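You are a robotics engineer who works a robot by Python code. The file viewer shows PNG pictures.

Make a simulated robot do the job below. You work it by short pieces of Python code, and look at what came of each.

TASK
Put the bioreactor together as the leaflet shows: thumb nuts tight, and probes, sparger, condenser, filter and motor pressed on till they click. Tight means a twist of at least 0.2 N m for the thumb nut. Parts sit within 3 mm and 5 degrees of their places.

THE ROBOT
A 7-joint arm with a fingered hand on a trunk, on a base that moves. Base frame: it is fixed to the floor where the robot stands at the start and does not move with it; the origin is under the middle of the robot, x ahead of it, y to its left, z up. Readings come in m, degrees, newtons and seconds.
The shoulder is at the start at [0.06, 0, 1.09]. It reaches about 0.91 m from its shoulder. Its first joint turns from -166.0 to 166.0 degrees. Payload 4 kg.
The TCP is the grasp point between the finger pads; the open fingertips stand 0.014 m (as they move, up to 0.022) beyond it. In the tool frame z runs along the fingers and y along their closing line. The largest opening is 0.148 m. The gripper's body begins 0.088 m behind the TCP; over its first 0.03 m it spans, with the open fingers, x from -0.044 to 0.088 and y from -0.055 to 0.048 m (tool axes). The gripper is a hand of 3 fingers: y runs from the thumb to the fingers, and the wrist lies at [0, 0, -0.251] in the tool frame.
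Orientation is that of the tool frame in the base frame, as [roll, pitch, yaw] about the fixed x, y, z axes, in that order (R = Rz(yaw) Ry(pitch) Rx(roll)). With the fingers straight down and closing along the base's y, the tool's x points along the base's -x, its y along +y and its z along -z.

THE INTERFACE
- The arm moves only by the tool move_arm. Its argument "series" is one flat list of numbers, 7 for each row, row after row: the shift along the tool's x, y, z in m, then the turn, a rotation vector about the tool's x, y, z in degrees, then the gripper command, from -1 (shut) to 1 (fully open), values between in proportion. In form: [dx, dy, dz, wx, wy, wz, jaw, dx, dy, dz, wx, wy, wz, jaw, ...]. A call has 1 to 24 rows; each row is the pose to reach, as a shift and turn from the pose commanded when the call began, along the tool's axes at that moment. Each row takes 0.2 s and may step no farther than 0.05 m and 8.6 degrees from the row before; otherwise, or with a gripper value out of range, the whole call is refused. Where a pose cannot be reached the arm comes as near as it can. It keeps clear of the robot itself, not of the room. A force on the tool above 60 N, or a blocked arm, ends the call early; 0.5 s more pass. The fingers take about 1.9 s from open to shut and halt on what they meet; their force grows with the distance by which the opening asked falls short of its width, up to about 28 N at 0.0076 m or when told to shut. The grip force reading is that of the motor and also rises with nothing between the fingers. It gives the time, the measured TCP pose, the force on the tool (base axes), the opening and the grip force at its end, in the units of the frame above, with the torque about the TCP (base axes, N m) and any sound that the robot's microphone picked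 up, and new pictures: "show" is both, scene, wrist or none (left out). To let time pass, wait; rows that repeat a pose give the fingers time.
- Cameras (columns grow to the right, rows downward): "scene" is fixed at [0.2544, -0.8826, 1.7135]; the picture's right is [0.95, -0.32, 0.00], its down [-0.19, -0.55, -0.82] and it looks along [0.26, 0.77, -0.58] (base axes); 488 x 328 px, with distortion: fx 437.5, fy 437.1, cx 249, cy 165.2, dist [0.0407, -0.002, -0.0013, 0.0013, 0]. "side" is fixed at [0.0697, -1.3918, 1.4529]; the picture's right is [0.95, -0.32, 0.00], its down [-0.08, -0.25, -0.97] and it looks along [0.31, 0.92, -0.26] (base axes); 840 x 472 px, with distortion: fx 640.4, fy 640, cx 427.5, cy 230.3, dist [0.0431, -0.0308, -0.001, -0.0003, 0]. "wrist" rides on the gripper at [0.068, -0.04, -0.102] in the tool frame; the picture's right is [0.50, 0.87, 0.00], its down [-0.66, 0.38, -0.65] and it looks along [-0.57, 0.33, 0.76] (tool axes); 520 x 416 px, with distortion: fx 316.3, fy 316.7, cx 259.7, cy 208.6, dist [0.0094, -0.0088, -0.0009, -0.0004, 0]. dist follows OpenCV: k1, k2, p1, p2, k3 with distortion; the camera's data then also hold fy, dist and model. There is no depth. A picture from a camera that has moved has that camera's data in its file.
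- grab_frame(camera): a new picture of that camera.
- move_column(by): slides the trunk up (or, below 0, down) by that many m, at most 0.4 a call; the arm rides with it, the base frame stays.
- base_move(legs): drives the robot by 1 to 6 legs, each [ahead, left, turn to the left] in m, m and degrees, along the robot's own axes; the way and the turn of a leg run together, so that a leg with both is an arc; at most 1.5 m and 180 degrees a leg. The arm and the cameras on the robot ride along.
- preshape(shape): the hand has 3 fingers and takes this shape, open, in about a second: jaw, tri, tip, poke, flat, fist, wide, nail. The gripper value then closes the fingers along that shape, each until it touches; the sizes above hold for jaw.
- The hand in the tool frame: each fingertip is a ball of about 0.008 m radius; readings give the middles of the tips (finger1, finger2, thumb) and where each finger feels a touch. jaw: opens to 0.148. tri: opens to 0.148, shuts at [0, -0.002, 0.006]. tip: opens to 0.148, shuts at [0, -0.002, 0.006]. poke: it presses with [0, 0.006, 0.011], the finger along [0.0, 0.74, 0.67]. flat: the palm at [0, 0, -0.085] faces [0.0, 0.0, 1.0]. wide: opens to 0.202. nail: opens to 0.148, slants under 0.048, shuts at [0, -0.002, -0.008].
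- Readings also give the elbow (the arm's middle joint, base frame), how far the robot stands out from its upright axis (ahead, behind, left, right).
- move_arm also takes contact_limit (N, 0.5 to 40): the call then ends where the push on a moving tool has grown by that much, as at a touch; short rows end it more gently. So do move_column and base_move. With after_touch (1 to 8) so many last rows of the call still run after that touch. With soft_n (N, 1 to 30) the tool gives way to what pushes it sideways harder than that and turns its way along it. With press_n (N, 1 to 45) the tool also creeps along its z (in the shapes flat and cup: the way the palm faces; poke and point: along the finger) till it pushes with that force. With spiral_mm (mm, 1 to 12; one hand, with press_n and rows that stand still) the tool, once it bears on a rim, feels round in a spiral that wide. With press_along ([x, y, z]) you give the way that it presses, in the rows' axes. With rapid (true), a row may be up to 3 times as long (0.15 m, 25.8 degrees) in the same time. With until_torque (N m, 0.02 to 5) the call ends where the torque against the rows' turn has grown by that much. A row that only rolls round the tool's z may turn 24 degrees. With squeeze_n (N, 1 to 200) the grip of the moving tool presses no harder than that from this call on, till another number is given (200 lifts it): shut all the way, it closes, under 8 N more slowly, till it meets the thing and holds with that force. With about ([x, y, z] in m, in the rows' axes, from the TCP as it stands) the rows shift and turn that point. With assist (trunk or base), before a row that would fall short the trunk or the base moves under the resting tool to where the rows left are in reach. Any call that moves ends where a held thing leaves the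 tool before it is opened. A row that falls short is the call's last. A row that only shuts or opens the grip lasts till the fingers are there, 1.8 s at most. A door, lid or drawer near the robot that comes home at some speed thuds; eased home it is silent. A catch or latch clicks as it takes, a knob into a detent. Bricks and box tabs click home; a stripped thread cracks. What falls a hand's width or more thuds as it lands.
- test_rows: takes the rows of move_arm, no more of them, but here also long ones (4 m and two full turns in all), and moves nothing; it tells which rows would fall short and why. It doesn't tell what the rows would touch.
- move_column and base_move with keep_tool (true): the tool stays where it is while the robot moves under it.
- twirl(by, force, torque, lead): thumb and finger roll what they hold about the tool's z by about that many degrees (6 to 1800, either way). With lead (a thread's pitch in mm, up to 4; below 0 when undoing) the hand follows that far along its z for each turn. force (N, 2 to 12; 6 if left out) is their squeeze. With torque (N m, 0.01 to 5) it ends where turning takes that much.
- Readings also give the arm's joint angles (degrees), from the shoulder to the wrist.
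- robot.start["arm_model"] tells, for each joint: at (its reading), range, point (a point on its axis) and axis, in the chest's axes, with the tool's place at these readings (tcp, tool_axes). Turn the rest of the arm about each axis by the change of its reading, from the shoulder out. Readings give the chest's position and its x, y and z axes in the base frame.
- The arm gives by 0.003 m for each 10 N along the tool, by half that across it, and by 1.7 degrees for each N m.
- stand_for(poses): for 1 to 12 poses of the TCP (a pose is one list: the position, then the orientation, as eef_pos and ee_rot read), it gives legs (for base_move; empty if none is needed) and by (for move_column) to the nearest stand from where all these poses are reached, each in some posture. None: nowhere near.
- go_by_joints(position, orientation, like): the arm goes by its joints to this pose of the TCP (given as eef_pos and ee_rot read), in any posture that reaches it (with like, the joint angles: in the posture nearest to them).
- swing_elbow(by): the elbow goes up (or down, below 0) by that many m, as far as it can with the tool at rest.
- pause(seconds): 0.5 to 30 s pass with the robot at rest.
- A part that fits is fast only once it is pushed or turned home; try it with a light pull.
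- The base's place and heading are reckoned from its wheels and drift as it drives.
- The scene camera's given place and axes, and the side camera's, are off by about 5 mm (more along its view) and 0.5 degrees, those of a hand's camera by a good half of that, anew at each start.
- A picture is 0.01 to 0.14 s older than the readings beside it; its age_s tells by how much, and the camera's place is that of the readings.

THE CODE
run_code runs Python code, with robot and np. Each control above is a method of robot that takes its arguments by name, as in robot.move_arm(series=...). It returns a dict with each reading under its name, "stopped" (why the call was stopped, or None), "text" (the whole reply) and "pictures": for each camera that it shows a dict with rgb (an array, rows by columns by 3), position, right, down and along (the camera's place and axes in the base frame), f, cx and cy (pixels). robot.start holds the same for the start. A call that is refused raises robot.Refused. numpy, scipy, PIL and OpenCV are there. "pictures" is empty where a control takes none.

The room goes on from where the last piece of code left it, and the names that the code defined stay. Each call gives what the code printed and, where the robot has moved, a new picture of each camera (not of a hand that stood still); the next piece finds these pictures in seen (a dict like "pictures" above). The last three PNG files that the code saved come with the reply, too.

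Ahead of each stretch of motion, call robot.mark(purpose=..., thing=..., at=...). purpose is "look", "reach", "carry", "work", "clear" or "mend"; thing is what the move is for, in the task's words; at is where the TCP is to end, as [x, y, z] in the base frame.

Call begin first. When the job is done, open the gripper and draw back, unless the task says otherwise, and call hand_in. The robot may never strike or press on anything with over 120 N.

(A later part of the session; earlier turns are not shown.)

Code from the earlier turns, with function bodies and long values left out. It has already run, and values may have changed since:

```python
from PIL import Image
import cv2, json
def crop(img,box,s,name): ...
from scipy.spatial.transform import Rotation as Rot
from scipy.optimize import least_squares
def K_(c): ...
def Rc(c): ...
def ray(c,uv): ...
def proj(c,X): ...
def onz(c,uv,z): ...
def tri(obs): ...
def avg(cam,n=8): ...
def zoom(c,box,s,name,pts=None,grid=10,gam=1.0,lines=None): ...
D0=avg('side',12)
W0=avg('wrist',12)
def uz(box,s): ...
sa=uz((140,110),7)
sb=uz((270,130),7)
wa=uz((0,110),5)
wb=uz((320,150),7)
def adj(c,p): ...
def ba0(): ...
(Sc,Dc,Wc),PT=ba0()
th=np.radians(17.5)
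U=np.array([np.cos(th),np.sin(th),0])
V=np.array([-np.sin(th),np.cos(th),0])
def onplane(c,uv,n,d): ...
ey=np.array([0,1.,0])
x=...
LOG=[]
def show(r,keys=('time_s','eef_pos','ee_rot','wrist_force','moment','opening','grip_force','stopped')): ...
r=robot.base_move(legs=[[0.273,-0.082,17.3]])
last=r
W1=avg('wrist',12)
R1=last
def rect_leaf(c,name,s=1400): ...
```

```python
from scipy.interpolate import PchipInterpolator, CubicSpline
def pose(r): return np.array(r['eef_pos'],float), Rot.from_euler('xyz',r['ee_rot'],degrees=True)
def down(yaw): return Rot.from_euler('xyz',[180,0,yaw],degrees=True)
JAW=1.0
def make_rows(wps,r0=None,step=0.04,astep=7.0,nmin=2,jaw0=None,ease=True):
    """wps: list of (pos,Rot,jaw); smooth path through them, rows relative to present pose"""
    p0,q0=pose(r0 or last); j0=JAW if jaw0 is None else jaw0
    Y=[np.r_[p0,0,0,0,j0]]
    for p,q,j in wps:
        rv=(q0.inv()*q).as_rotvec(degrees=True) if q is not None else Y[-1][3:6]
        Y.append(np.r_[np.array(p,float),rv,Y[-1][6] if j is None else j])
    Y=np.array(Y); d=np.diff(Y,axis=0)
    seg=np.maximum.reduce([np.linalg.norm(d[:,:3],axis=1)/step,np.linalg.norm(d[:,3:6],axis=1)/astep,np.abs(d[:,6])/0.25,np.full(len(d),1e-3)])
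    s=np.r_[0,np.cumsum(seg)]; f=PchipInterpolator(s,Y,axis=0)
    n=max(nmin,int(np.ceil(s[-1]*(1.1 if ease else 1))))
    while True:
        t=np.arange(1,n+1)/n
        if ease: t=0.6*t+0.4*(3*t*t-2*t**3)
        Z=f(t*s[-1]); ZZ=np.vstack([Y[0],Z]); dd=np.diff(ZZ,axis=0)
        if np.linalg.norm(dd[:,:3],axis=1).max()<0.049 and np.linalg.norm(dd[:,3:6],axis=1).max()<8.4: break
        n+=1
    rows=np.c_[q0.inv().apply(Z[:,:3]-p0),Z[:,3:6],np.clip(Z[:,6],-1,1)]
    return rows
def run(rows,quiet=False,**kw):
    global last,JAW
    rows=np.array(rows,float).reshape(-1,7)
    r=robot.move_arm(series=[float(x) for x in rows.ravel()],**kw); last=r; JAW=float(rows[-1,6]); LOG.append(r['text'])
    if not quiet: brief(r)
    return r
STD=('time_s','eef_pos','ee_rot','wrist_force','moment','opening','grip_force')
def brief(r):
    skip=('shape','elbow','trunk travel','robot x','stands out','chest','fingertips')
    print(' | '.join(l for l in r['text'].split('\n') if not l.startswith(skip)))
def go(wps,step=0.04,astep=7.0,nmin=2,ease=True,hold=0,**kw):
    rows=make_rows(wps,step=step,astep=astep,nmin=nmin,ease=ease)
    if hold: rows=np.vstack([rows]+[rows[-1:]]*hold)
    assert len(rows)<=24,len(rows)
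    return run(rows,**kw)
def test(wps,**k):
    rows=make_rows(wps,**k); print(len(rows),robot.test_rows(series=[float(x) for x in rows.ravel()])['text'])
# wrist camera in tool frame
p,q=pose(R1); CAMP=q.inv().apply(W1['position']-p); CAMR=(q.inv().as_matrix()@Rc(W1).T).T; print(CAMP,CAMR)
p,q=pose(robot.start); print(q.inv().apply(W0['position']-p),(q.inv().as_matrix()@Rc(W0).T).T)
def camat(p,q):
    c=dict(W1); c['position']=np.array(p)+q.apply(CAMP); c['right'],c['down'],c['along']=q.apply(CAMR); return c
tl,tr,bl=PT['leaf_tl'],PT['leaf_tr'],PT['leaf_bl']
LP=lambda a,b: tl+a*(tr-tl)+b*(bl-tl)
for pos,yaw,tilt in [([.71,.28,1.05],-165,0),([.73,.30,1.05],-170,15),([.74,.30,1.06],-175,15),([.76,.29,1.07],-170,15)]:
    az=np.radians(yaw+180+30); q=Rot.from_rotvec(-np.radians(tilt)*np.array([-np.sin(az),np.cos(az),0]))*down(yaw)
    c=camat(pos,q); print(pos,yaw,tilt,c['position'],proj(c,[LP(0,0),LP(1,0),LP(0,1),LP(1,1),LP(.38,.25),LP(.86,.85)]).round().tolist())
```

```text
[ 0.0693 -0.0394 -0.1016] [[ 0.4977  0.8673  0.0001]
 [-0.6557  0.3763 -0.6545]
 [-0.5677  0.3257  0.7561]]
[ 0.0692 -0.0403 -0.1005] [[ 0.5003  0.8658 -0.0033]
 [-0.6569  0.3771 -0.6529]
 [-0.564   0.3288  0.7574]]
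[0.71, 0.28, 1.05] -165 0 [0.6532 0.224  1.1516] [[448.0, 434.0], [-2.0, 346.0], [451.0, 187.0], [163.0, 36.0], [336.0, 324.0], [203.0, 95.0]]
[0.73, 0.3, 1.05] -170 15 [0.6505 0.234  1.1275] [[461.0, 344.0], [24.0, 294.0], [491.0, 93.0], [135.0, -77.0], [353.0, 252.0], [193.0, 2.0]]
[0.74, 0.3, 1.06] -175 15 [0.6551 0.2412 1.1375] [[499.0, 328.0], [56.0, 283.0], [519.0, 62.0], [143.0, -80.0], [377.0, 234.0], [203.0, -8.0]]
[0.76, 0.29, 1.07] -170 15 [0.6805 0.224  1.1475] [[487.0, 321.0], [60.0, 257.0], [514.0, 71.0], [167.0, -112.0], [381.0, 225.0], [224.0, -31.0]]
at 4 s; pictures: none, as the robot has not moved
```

```python
CMD=list(pose(last))
def make_rows(wps,step=0.04,astep=7.0,nmin=2,ease=True):
    p0,q0=CMD; j0=JAW
    Y=[np.r_[p0,0,0,0,j0]]
    for p,q,j in wps:
        rv=(q0.inv()*q).as_rotvec(degrees=True) if q is not None else Y[-1][3:6]
        Y.append(np.r_[np.array(p,float),rv,Y[-1][6] if j is None else j])
    Y=np.array(Y); d=np.diff(Y,axis=0)
    seg=np.maximum.reduce([np.linalg.norm(d[:,:3],axis=1)/step,np.linalg.norm(d[:,3:6],axis=1)/astep,np.abs(d[:,6])/0.25,np.full(len(d),1e-3)])
    s=np.r_[0,np.cumsum(seg)]; f=PchipInterpolator(s,Y,axis=0)
    n=max(nmin,int(np.ceil(s[-1]*(1.1 if ease else 1)-1e-6)))
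    while True:
        t=np.arange(1,n+1)/n
        if ease: t=0.6*t+0.4*(3*t*t-2*t**3)
        Z=f(t*s[-1]); ZZ=np.vstack([Y[0],Z]); dd=np.diff(ZZ,axis=0)
        if np.linalg.norm(dd[:,:3],axis=1).max()<0.049 and np.linalg.norm(dd[:,3:6],axis=1).max()<8.4: break
        n+=1
    return np.c_[q0.inv().apply(Z[:,:3]-p0),Z[:,3:6],np.clip(Z[:,6],-1,1)]
def run(rows,quiet=False,**kw):
    global last,JAW,CMD
    rows=np.array(rows,float).reshape(-1,7)
    r=robot.move_arm(series=[float(x) for x in rows.ravel()],**kw); last=r; JAW=float(rows[-1,6]); LOG.append(r['text'])
    p0,q0=CMD; CMD=[p0+q0.apply(rows[-1,:3]),q0*Rot.from_rotvec(rows[-1,3:6],degrees=True)]
    pm,qm=pose(r); e=pm-CMD[0]; ea=(qm*CMD[1].inv()).as_rotvec(degrees=True)
    if not quiet: brief(r); print('   meas-cmd mm',(e*1000).round(1),'deg',ea.round(2))
    if r['stopped'] or any(k in kw for k in ('press_n','soft_n','about')) or np.linalg.norm(e)>0.006: 
        CMD=[pm,qm]; print('   (CMD reset)')
    return r
WP={}
def snap(name,n=10):
    c=avg('wrist',n); c['meas']=pose(last); c['cmd']=tuple(CMD); c['joints']=last['joint angles']; c['tips']=last['fingertips']; WP[name]=c; return c
def tilted(yaw,tilt,azd=None):
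    az=np.radians(yaw+210 if azd is None else azd); return Rot.from_rotvec(-np.radians(tilt)*np.array([-np.sin(az),np.cos(az),0]))*down(yaw)
robot.mark(purpose='look',thing='leaflet',at=[.725,.30,1.06])
go([([.725,.30,1.06],tilted(-168,7),1)])
W2=snap('W2',16); rect_leaf(W2,'a.png');
```

```text
time_s: 6.2 | eef_pos: [0.7241, 0.2978, 1.0591] | ee_rot: [176.7, 5.8, -168.4] | wrist_force: [0.9, -0.5, -0.2] | moment: [-0.01, 0.01, 0.02] | opening: 0.1478 | grip_force: 0.0 | joint angles: [1.3, 28.7, 31.8, 93.2, -18.0, 56.3, -49.2] | joints allow a turn about the tool's z of: [280.0, -150.0]
   meas-cmd mm [-0.9 -2.2 -0.9] deg [-0.26  0.21 -0.24]
at 6 s; pictures: scene, wrist, side, a.png
```

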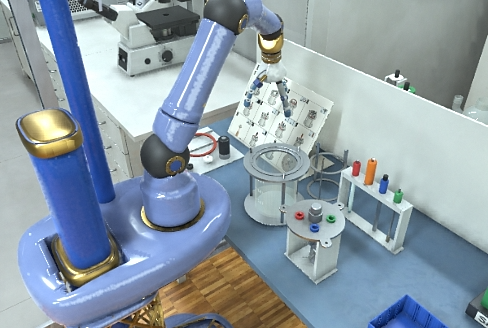

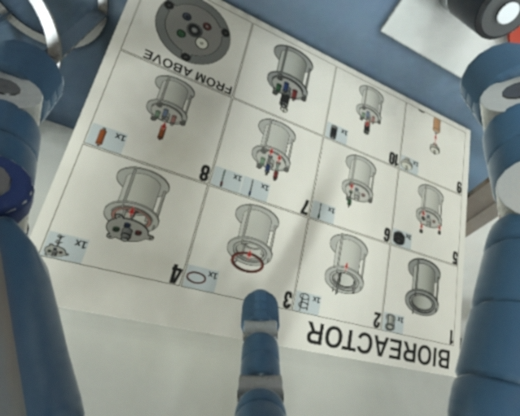

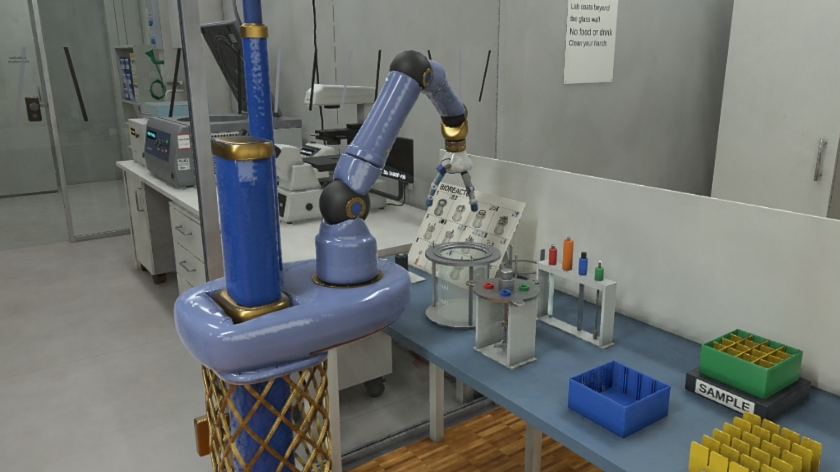

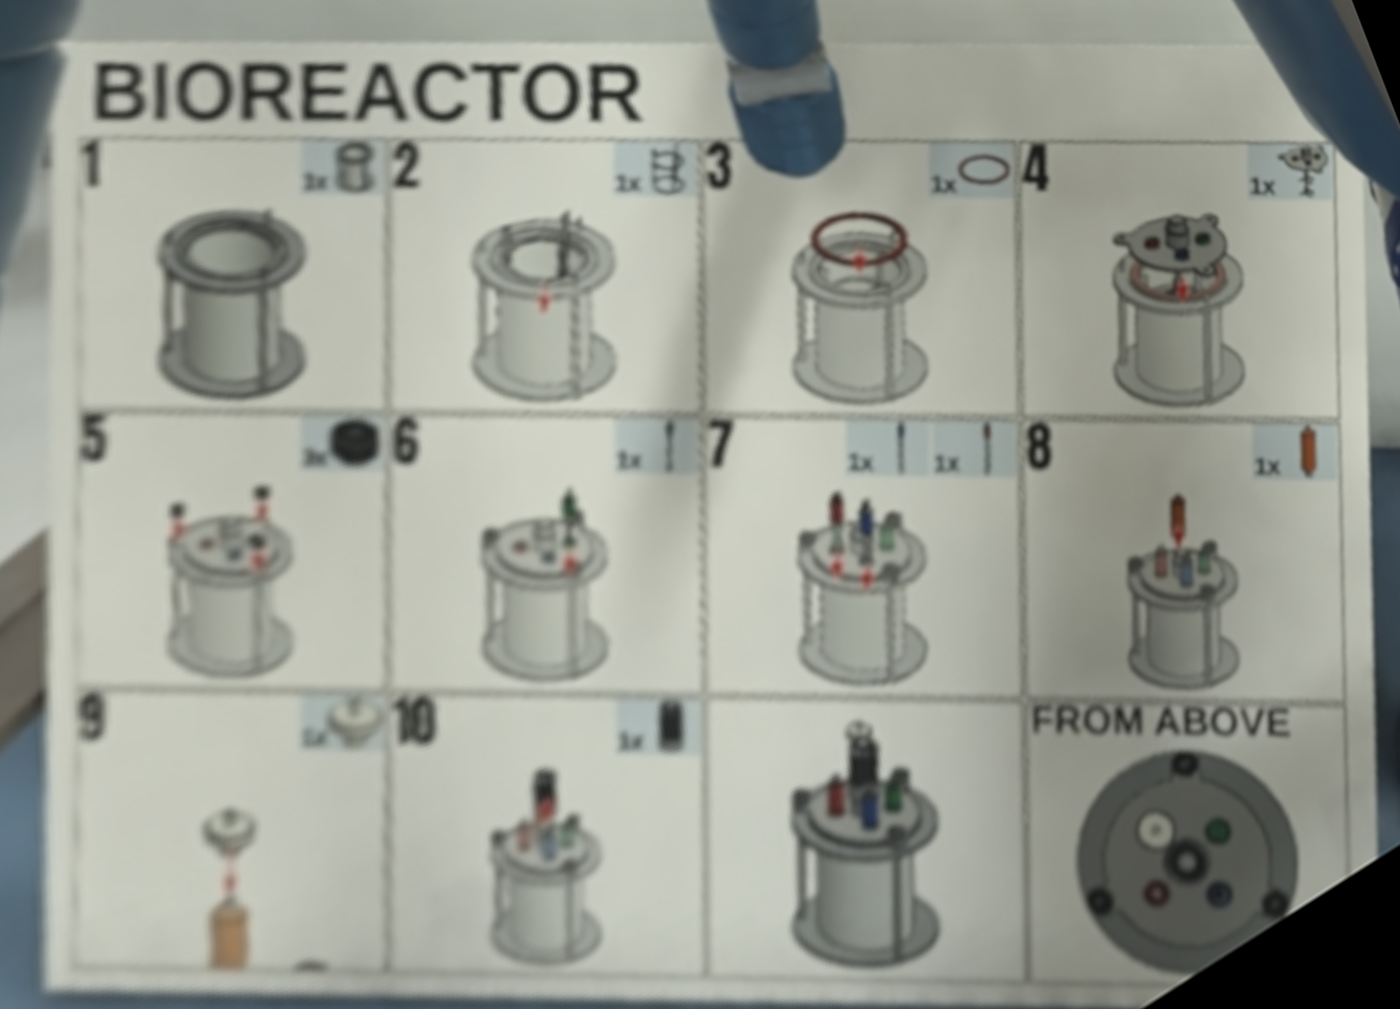

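```python
W2=snap('W2',40)
def sharpen(img,sig=1.0,it=25):
    x=(img/255.)**2.2; e=x.copy()
    for i in range(it):
        e*=cv2.GaussianBlur(x/(cv2.GaussianBlur(e,(0,0),sig)+1e-4),(0,0),sig)
    return (255*np.clip(e,0,1)**(1/2.2)).astype(np.uint8)
c=dict(W2); c['rgb']=sharpen(W2['rgb'],1.0,20)
im=rect_leaf(c,'t.png',2800)
Image.fromarray(im[270:840,760:2060]).save('a.png'); Image.fromarray(im[1380:2000,1400:2720]).save('b.png');Image.fromarray(im[820:1400,140:1440]).save('c.png')
```

```text
at 6 s; pictures: a.png, b.png, c.png
```

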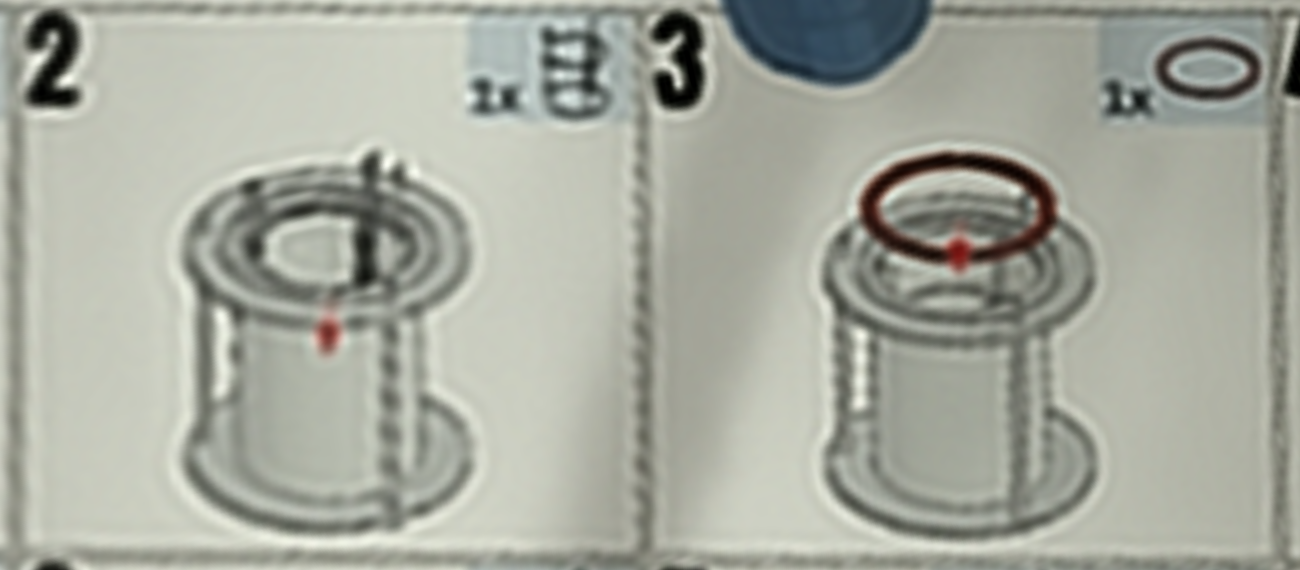

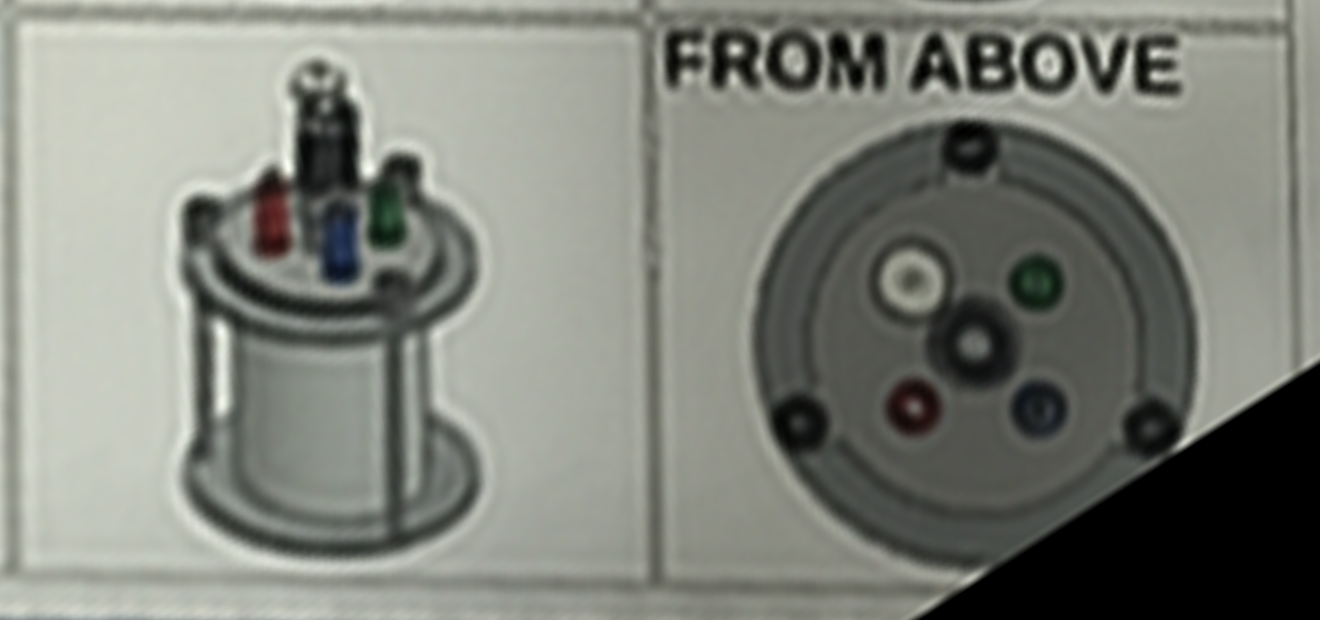

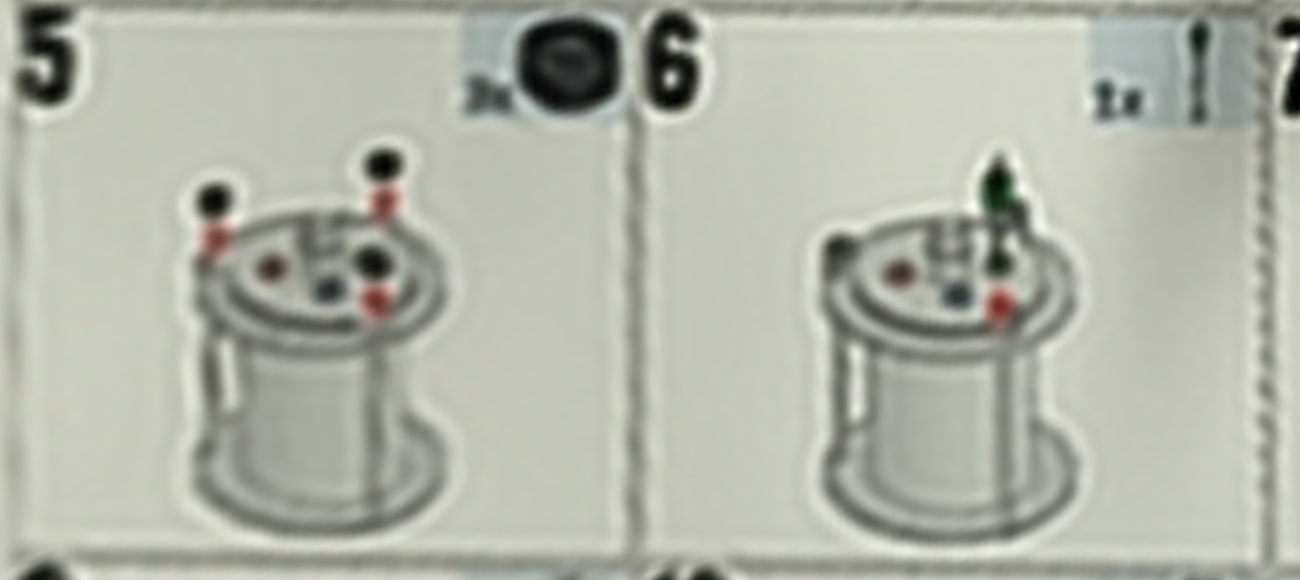

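```python
from scipy.ndimage import map_coordinates, gaussian_filter
w1a=uz((110,0),6); w1c=uz((320,50),7)
def circ(c3,r,n=90,a0=0,a1=360):
    a=np.radians(np.linspace(a0,a1,n,endpoint=(a1-a0)<360)); return np.c_[c3[0]+r*np.cos(a),c3[1]+r*np.sin(a),np.full(n,c3[2])]
def fitcirc_z(c,uvs,z):
    X=np.array([onz(c,uv,z) for uv in uvs]); A=np.c_[2*X[:,:2],np.ones(len(X))]; s=np.linalg.lstsq(A,(X[:,:2]**2).sum(1),rcond=None)[0]
    r=np.sqrt(s[2]+s[0]**2+s[1]**2); return np.r_[s[:2],z],r,(np.linalg.norm(X[:,:2]-s[:2],axis=1)-r).std()
def circ_res(c,uv,C,r):
    X=onz(c,uv,C[2]); d=X-C; d/=np.linalg.norm(d); P=C+r*d; t=np.array([-d[1],d[0],0])
    a,b=proj(c,[P,P+1e-3*t]); tt=(b-a)/np.linalg.norm(b-a); e=np.array(uv)-a; return e[0]*tt[1]-e[1]*tt[0]
def fitcirc(obs,C0,r0):
    s=least_squares(lambda p:[circ_res(c,uv,p[:3],p[3]) for c,uvs in obs for uv in uvs],np.r_[C0,r0],x_scale=.001); return s.x,np.sqrt(np.mean(s.fun**2))
inner=[(W1,[w1a(*p) for p in [(388,600),(410,490),(510,372),(660,324),(850,385),(955,500),(990,640),(940,795),(840,880),(705,908),(550,860),(430,735)]]),
       (Wc,[wa(*p) for p in [(812,790),(870,712),(980,690),(1120,725),(1196,815),(1150,895),(1030,920),(880,875)]]),
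       (Sc,[sa(*p) for p in [(812,355),(860,300),(960,282),(1060,310),(1102,365),(1060,420),(960,442),(860,418)]])]
print('inner',fitcirc(inner,[.674,.116,.965],.056))
mid=[(W1,[w1a(*p) for p in [(328,600),(385,420),(510,310),(660,270),(850,320),(990,470),(1041,640),(985,825),(860,925),(705,958),(520,905),(385,770)]]),
       (Wc,[wa(*p) for p in [(777,790),(850,682),(980,657),(1140,700),(1232,820),(1170,915),(1030,945),(860,898)]])]
print('mid',fitcirc(mid,[.674,.116,.965],.066))
outer=[(W1,[w1a(*p) for p in [(195,540),(240,330),(420,152),(650,95),(900,160),(1100,350),(1171,600),(1110,840),(975,980),(705,1052),(530,1020),(235,720)]]),
       (Wc,[wa(*p) for p in [(694,760),(770,645),(980,597),(1200,650),(1310,820),(1230,940),(1030,987),(800,922)]]),
       (Sc,[sa(*p) for p in [(723,360),(800,262),(960,230),(1120,268),(1192,365),(1120,465),(960,497),(800,462)]])]
print('outer',fitcirc(outer,[.674,.116,.96],.1))
ringo=[(W1,[w1a(*p) for p in [(86,1000),(120,905),(200,862),(140,1115),(230,1185),(350,1212),(440,1198),(527,1070)]]),
       (Sc,[sb(*p) for p in [(279,232),(310,178),(400,155),(480,172),(400,310),(320,288),(480,298)]])]
print('ring outer',fitcirc(ringo,[.858,.137,.9],.057))
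ringi=[(W1,[w1a(*p) for p in [(125,1000),(150,925),(220,888),(160,1100),(240,1160),(350,1185),(440,1168),(492,1070)]]),
       (Sc,[sb(*p) for p in [(293,232),(322,187),(400,169),(470,183),(400,295),(328,278),(475,283)]])]
print('ring inner',fitcirc(ringi,[.858,.137,.9],.05))
for nm,a,b in [('baf1',(433,1230),(475,1247)),('baf2',(95,1218),(128,1213)),('baf3',(230,953),(238,998))]:
    A,B=onz(W1,w1a(*a),.948),onz(W1,w1a(*b),.948); print(nm,A,B,np.linalg.norm(A-B),(A+B)/2,PT[nm])
for nm,a in [('studA_top',(366,300)),('studB_top',(1111,718)),('studC_top',(510,1010))]: print(nm,onz(W1,w1a(*a),.983),PT[nm])
oo=[(W1,[w1c(*p) for p in [(545,885),(600,748),(720,660),(860,628),(985,675),(1035,780),(975,920),(860,1005),(720,1037),(590,990)]]),
    (Wc,[wb(*p) for p in [(445,615),(500,510),(620,440),(730,423),(850,465),(903,560),(850,665),(740,728),(620,750),(490,710)]]),
    (Sc,[sa(*p) for p in [(283,245),(320,192),(410,168),(495,188),(528,238),(490,295),(400,320),(315,298)]])]
print('oring mid',fitcirc(oo,[.53,.55,.8],.064))
```

```text
inner (array([0.6619, 0.1104, 0.9708, 0.0611]), np.float64(0.9886363736580427))
mid (array([0.6638, 0.1119, 0.9699, 0.0728]), np.float64(0.6293893271658012))
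outer (array([0.6634, 0.1114, 0.9701, 0.0997]), np.float64(0.8306053774290205))
ring outer (array([0.8512, 0.1312, 0.9051, 0.0603]), np.float64(0.7560535132693922))
ring inner (array([0.8496, 0.1308, 0.9059, 0.0509]), np.float64(0.6670863140304004))
baf1 [0.8443 0.1798 0.948 ] [0.8407 0.1916 0.948 ] 0.012311906868582821 [0.8425 0.1857 0.948 ] [0.8455 0.1895 0.9479]
baf2 [0.9084 0.1141 0.948 ] [0.9003 0.1193 0.948 ] 0.00964974120338908 [0.9043 0.1167 0.948 ] [0.9095 0.1199 0.9491]
baf3 [0.8097 0.091  0.948 ] [0.8193 0.0998 0.948 ] 0.013057638689766086 [0.8145 0.0954 0.948 ] [0.8204 0.1026 0.9475]
studA_top [0.6525 0.0246 0.983 ] [0.6582 0.0277 0.982 ]
studB_top [0.6053 0.1759 0.983 ] [0.6113 0.1803 0.9822]
studC_top [0.7505 0.1372 0.983 ] [0.752  0.1399 0.9842]
oring mid (array([0.5125, 0.5267, 0.8091, 0.0695]), np.float64(1.0915970333518377))
at 6 s; pictures: none, as the robot has not moved
```

```python
J=lambda op: op/0.074-1
robot.mark(purpose='reach',thing='baffle cage',at=[.853,.133,.945])
go([([.853,.133,1.01],down(132.6),J(.05))],hold=1)
print(last['fingertips'])
W3=snap('W3'); zoom(W3,(0,0,520,416),3,'a.png',grid=20)
D3=avg('side',6); S3=avg('scene',6); zoom(D3,(470,130,580,290),7,'b.png')
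```

```text
time_s: 8.9 | eef_pos: [0.852, 0.1332, 1.011] | ee_rot: [180.0, 0.1, 132.5] | wrist_force: [0.2, 0.4, -0.1] | moment: [0.02, 0.02, 0.0] | opening: 0.0453 | grip_force: 0.1 | joint angles: [9.1, 40.1, 14.0, 78.7, -10.2, 62.4, -19.2] | joints allow a turn about the tool's z of: [230.0, -180.0]
   meas-cmd mm [-1.   0.2  1. ] deg [-0.07 -0.07 -0.1 ]
[[0.0201, 0.0123, 0.0043], [-0.0206, 0.0119, 0.0041], [-0.0006, -0.0293, 0.0039]]
at 9 s; pictures: scene, wrist, side, a.png, b.png
```

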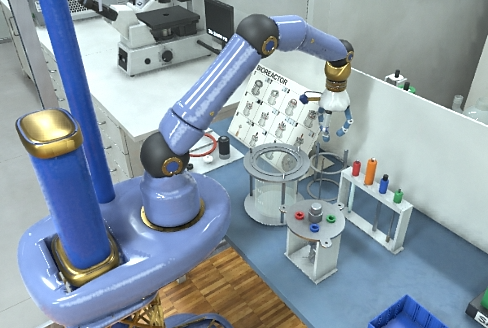

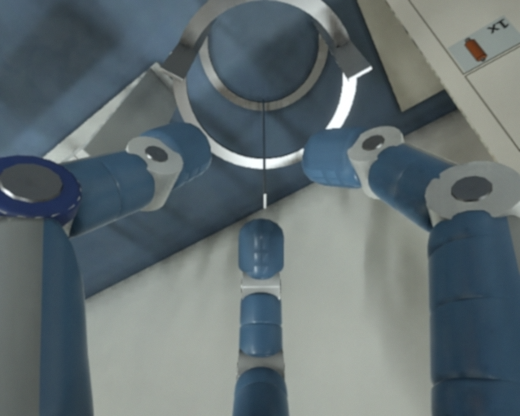

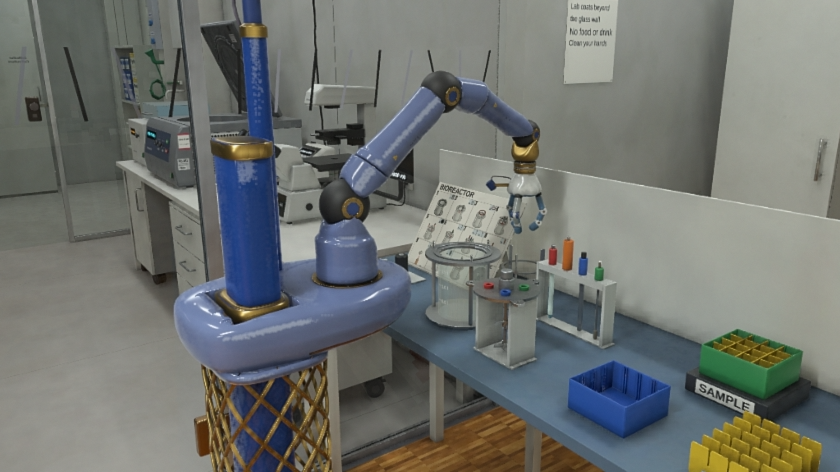

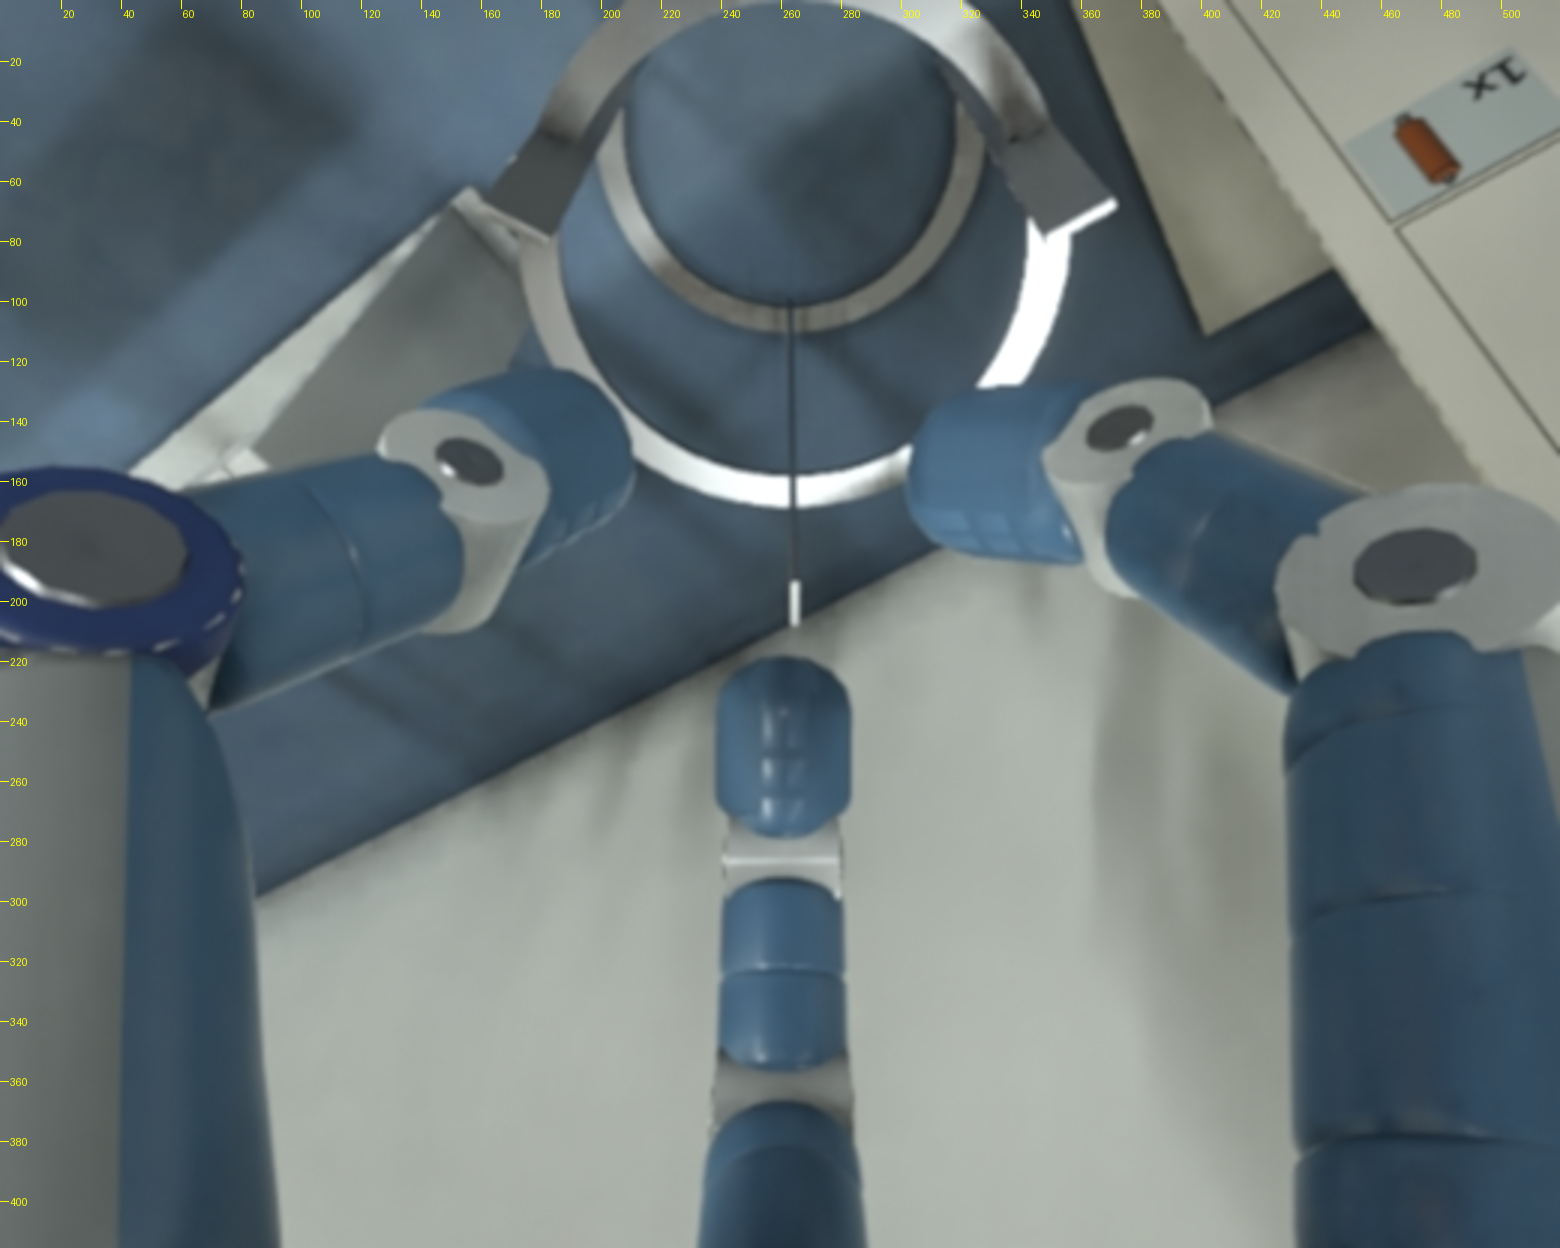

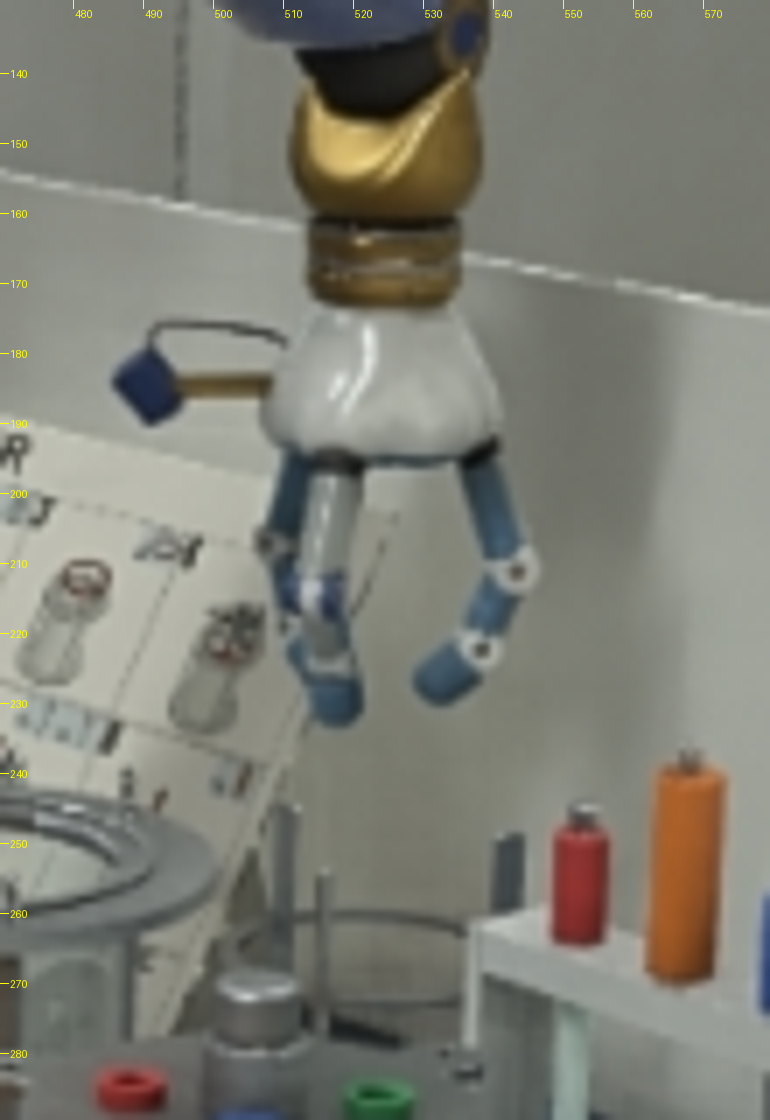

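```python
def toolcam(he=np.zeros(6)):
    c=dict(W1); c['position']=CAMP0+he[:3]; R=CAMR0@Rot.from_rotvec(he[3:]).as_matrix().T; c['right'],c['down'],c['along']=R; return c
# nominal mount: mean over the pictures so far
Ps=[];Rs=[]
for c,(p,q) in [(W0,pose(robot.start)),(W1,pose(R1)),(W2,W2['meas']),(W3,W3['meas'])]:
    Ps.append(q.inv().apply(c['position']-p)); Rs.append((q.inv().as_matrix()@Rc(c).T))
print(np.array(Ps)); CAMP0=np.array([0.068,-0.04,-0.102]); CAMR0=Rot.from_matrix(np.array(Rs)).mean().as_matrix().T; print(CAMR0)
print([ (Rot.from_matrix(r)*Rot.from_matrix(CAMR0.T).inv()).as_rotvec(degrees=True).round(2) for r in Rs])
def ballpts(c,X,r,n=40):
    d=np.array(X)-c['position']; L=np.linalg.norm(d); d/=L; a=np.cross(d,[0,0,1.]); a/=np.linalg.norm(a); b=np.cross(d,a)
    t=np.linspace(0,2*np.pi,n,endpoint=False); s=r/L
    return proj(c,c['position']+L*(d*np.sqrt(1-s*s)+s*(np.outer(np.cos(t),a)+np.outer(np.sin(t),b))))
tc=toolcam()
pts=np.vstack([ballpts(tc,t,.008) for t in last['fingertips']])
zoom(W3,(130,100,400,300),5,'a.png',pts=pts)
zoom(W3,(140,0,390,215),6,'b.png')
r=robot.grab_frame(camera='wrist'); print(r['pictures']['wrist']['position'],W3['position'],W3['meas'][0],W3['cmd'][0])
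```

```text
[[ 0.0692 -0.0403 -0.1005]
 [ 0.0693 -0.0394 -0.1016]
 [ 0.0672 -0.0387 -0.1016]
 [ 0.0685 -0.0381 -0.101 ]]
[[ 0.4996  0.8662  0.0003]
 [-0.6555  0.3783 -0.6536]
 [-0.5663  0.3264  0.7568]]
[array([-0.15,  0.15, -0.05]), array([-0.04, -0.05,  0.13]), array([ 0.05, -0.07, -0.06]), array([ 0.15, -0.02, -0.01])]
[0.7775 0.1581 1.1119] [0.7775 0.1581 1.1119] [0.852  0.1332 1.011 ] [0.853 0.133 1.01 ]
at 9 s; pictures: a.png, b.png
```

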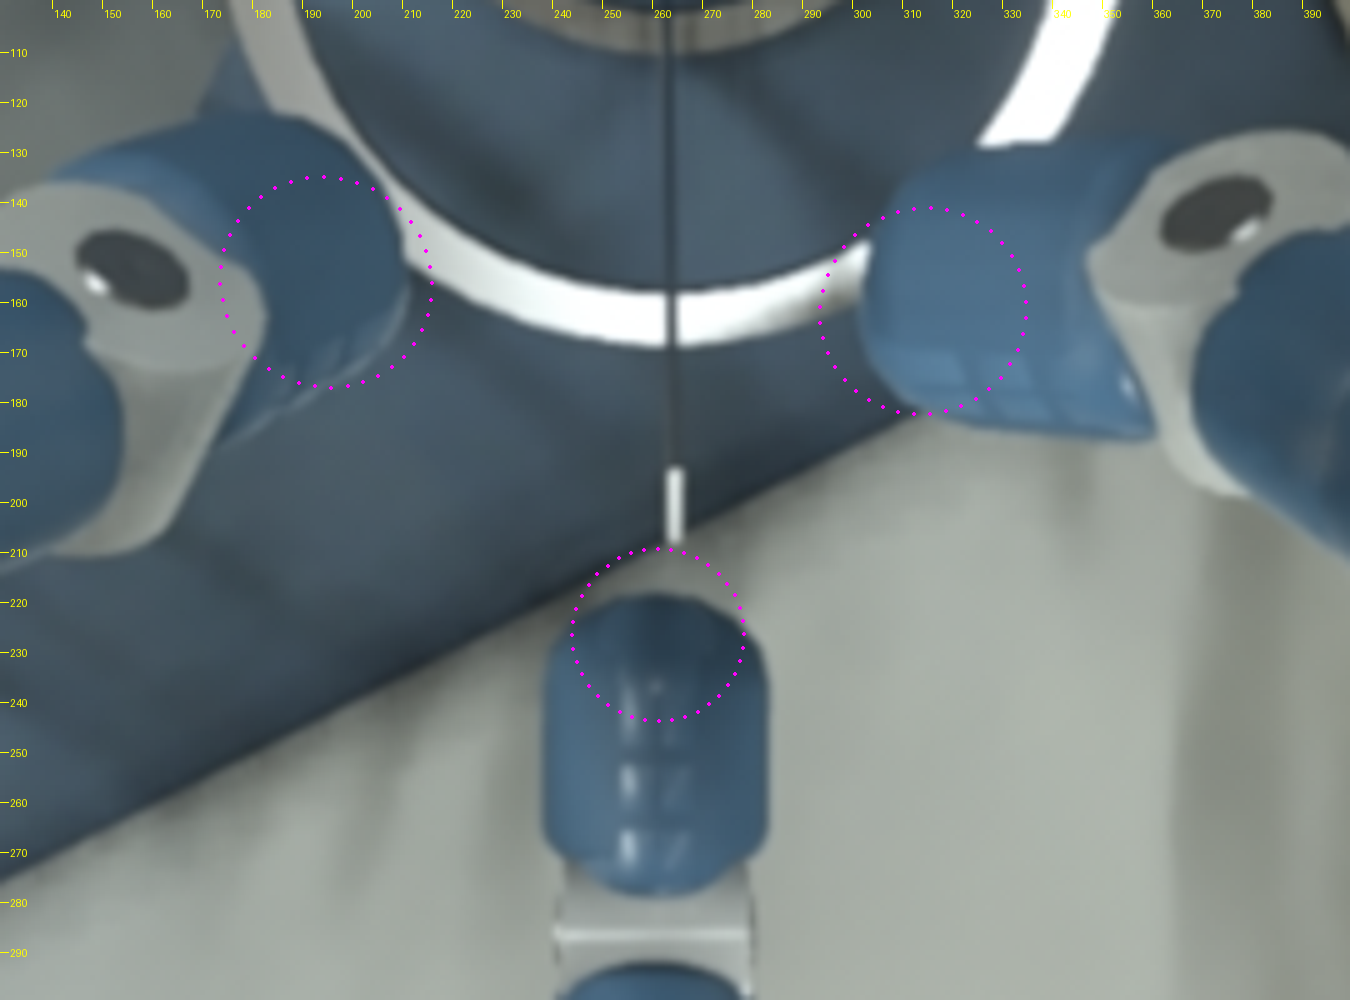

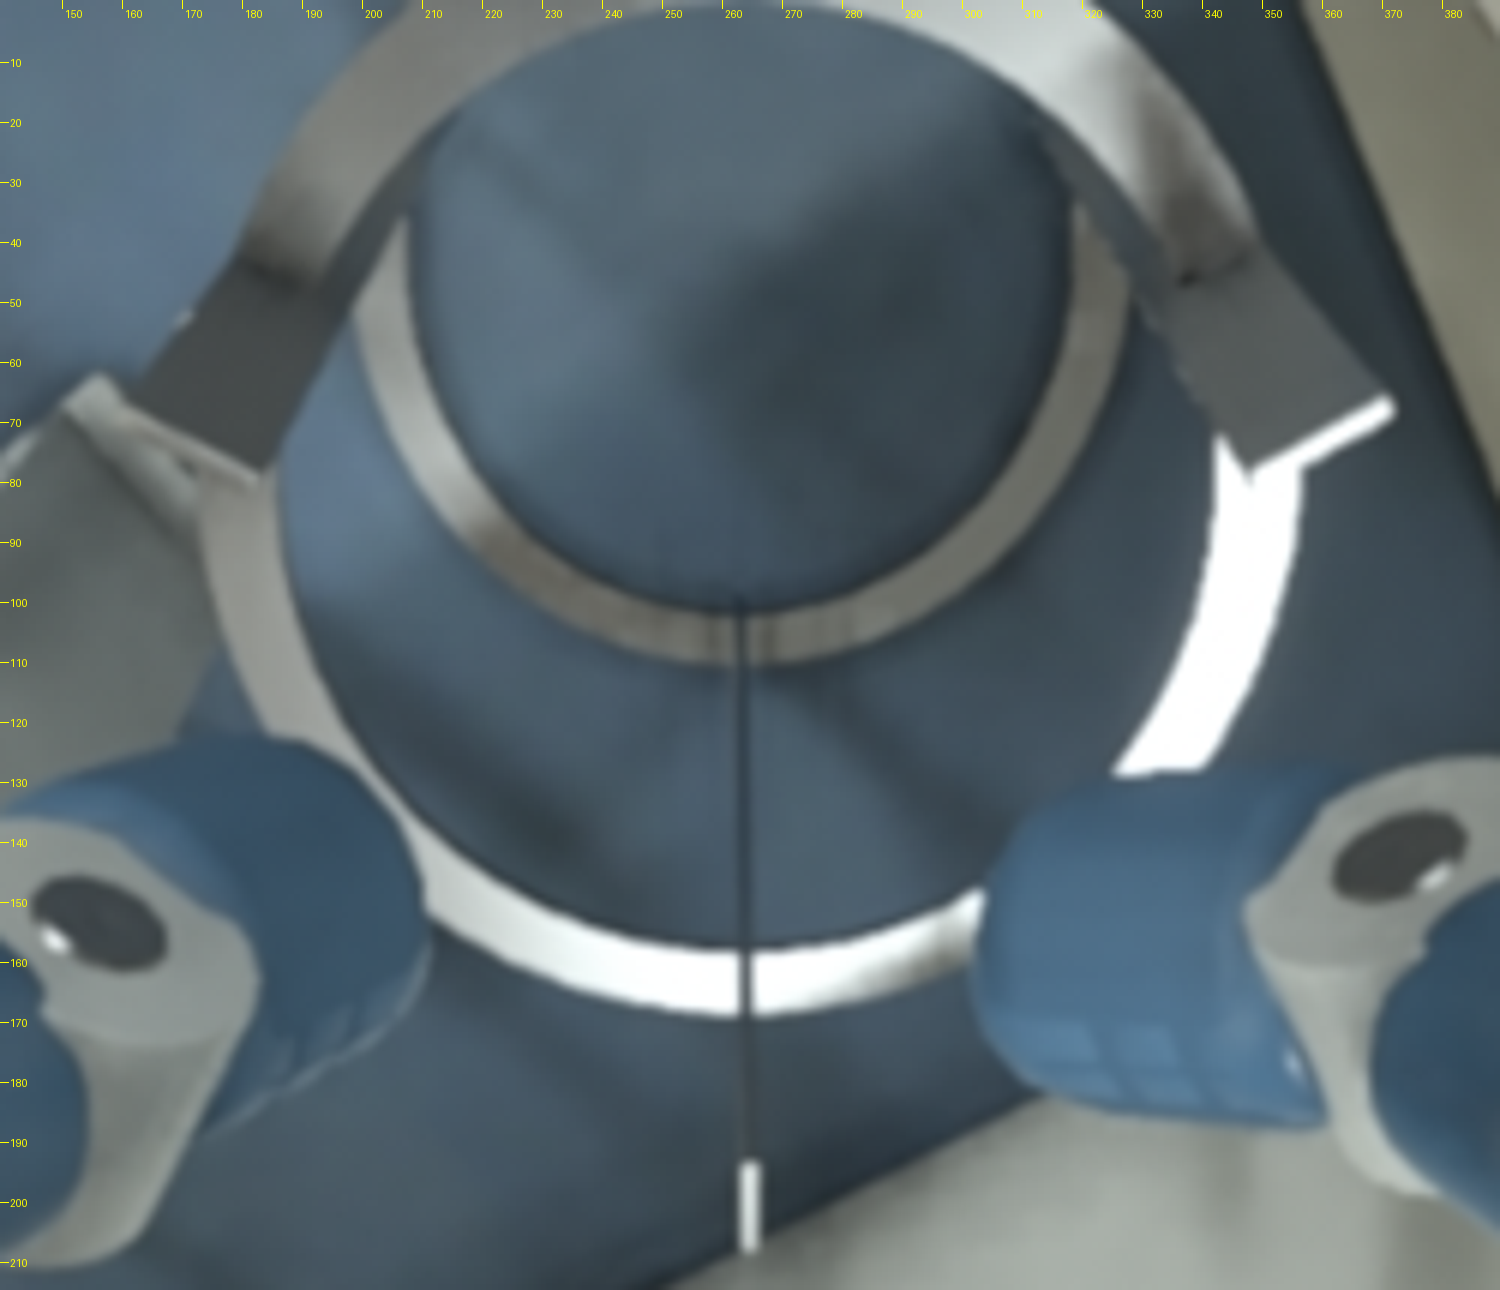

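```python
r=robot.pause(seconds=0.5); print(r['text']); last=r
w3b=uz((140,0),6)
pts=np.vstack([ballpts(tc,t,.008) for t in last['fingertips']])
zoom(avg('wrist',6),(130,100,400,300),5,'a.png',pts=pts)
up_in=[(275,480),(290,600),(340,715),(470,880),(600,935),(700,951),(800,950),(930,912),(1140,740),(1200,600),(1218,480),(1100,165),(1000,75),(860,10),(620,20),(490,85),(380,185)]
up_out=[(203,550),(230,650),(265,730),(440,918),(560,980),(700,1015),(800,1013),(920,975),(1205,765),(1270,620),(1300,480),(1230,180),(1140,50),(270,170),(345,60)]
lo_in=[(408,240),(420,360),(490,500),(600,585),(720,615),(850,595),(980,510),(1055,380),(1072,260)]
lo_out=[(357,340),(420,500),(540,610),(700,665),(850,648),(1000,565),(1100,420),(1130,300)]
for nm,P_,z in [('ui',up_in,.906),('uo',up_out,.906),('li',lo_in,.795),('lo',lo_out,.795)]:
    print(nm,fitcirc_z(W3,[w3b(*p) for p in P_],z))
for nm,a,b in [('baf1',(1393,405),(1250,478)),('baf2',(750,1253),(750,1162)),('baf3',(120,405),(265,478))]:
    A,B=onz(W3,w3b(*a),.948),onz(W3,w3b(*b),.948); print(nm,A,B,np.linalg.norm(A-B),(A+B)/2)
```

```text
time_s: 9.4
eef_pos: [0.8518, 0.1332, 1.0111]
ee_rot: [180.0, 0.1, 132.5]
wrist_force: [-0.5, 0.6, -0.6]
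mean force: [0.07, 0.19, 0.08]
moment: [0.01, 0.02, 0.01]
opening: 0.0489
grip_force: 0.0
shape: jaw
fingertips: [[0.0281, 0.0167, 0.0061], [-0.0284, 0.0162, 0.0058], [-0.0002, -0.0315, 0.0058]]
joint angles: [9.0, 40.1, 14.0, 78.7, -10.2, 62.3, -19.2]
elbow: [0.5717, 0.0191, 1.3787]
trunk travel left (down, up): [-0.58, 0.01]
robot x, y, heading: [0.2701, -0.0414, 16.8]
stands out: [0.668, 0.334, 0.328, 0.3]
chest position: [0.2726, -0.0391, 1.1443]
chest axes: [[0.9566, 0.2914, -0.0001], [-0.2914, 0.9566, 0.0], [0.0001, 0.0001, 1.0]]
ui (array([0.8523, 0.1365, 0.906 ]), np.float64(0.0504732872916478), np.float64(0.0004475324067226477))
uo (array([0.8523, 0.1365, 0.906 ]), np.float64(0.058969113911647664), np.float64(0.0003991538990842827))
li (array([0.854 , 0.1359, 0.795 ]), np.float64(0.05090039418683903), np.float64(0.0003630623523647012))
lo (array([0.8535, 0.136 , 0.795 ]), np.float64(0.06035946678504811), np.float64(0.0004585827960002017))
baf1 [0.8412 0.1953 0.948 ] [0.8436 0.1834 0.948 ] 0.01215257894647669 [0.8424 0.1893 0.948 ]
baf2 [0.9133 0.1181 0.948 ] [0.9007 0.122  0.948 ] 0.013156940176641329 [0.907  0.1201 0.948 ]
baf3 [0.8099 0.0955 0.948 ] [0.8187 0.1042 0.948 ] 0.012444031672810751 [0.8143 0.0998 0.948 ]
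at 9 s; pictures: scene, wrist, side, a.png
```

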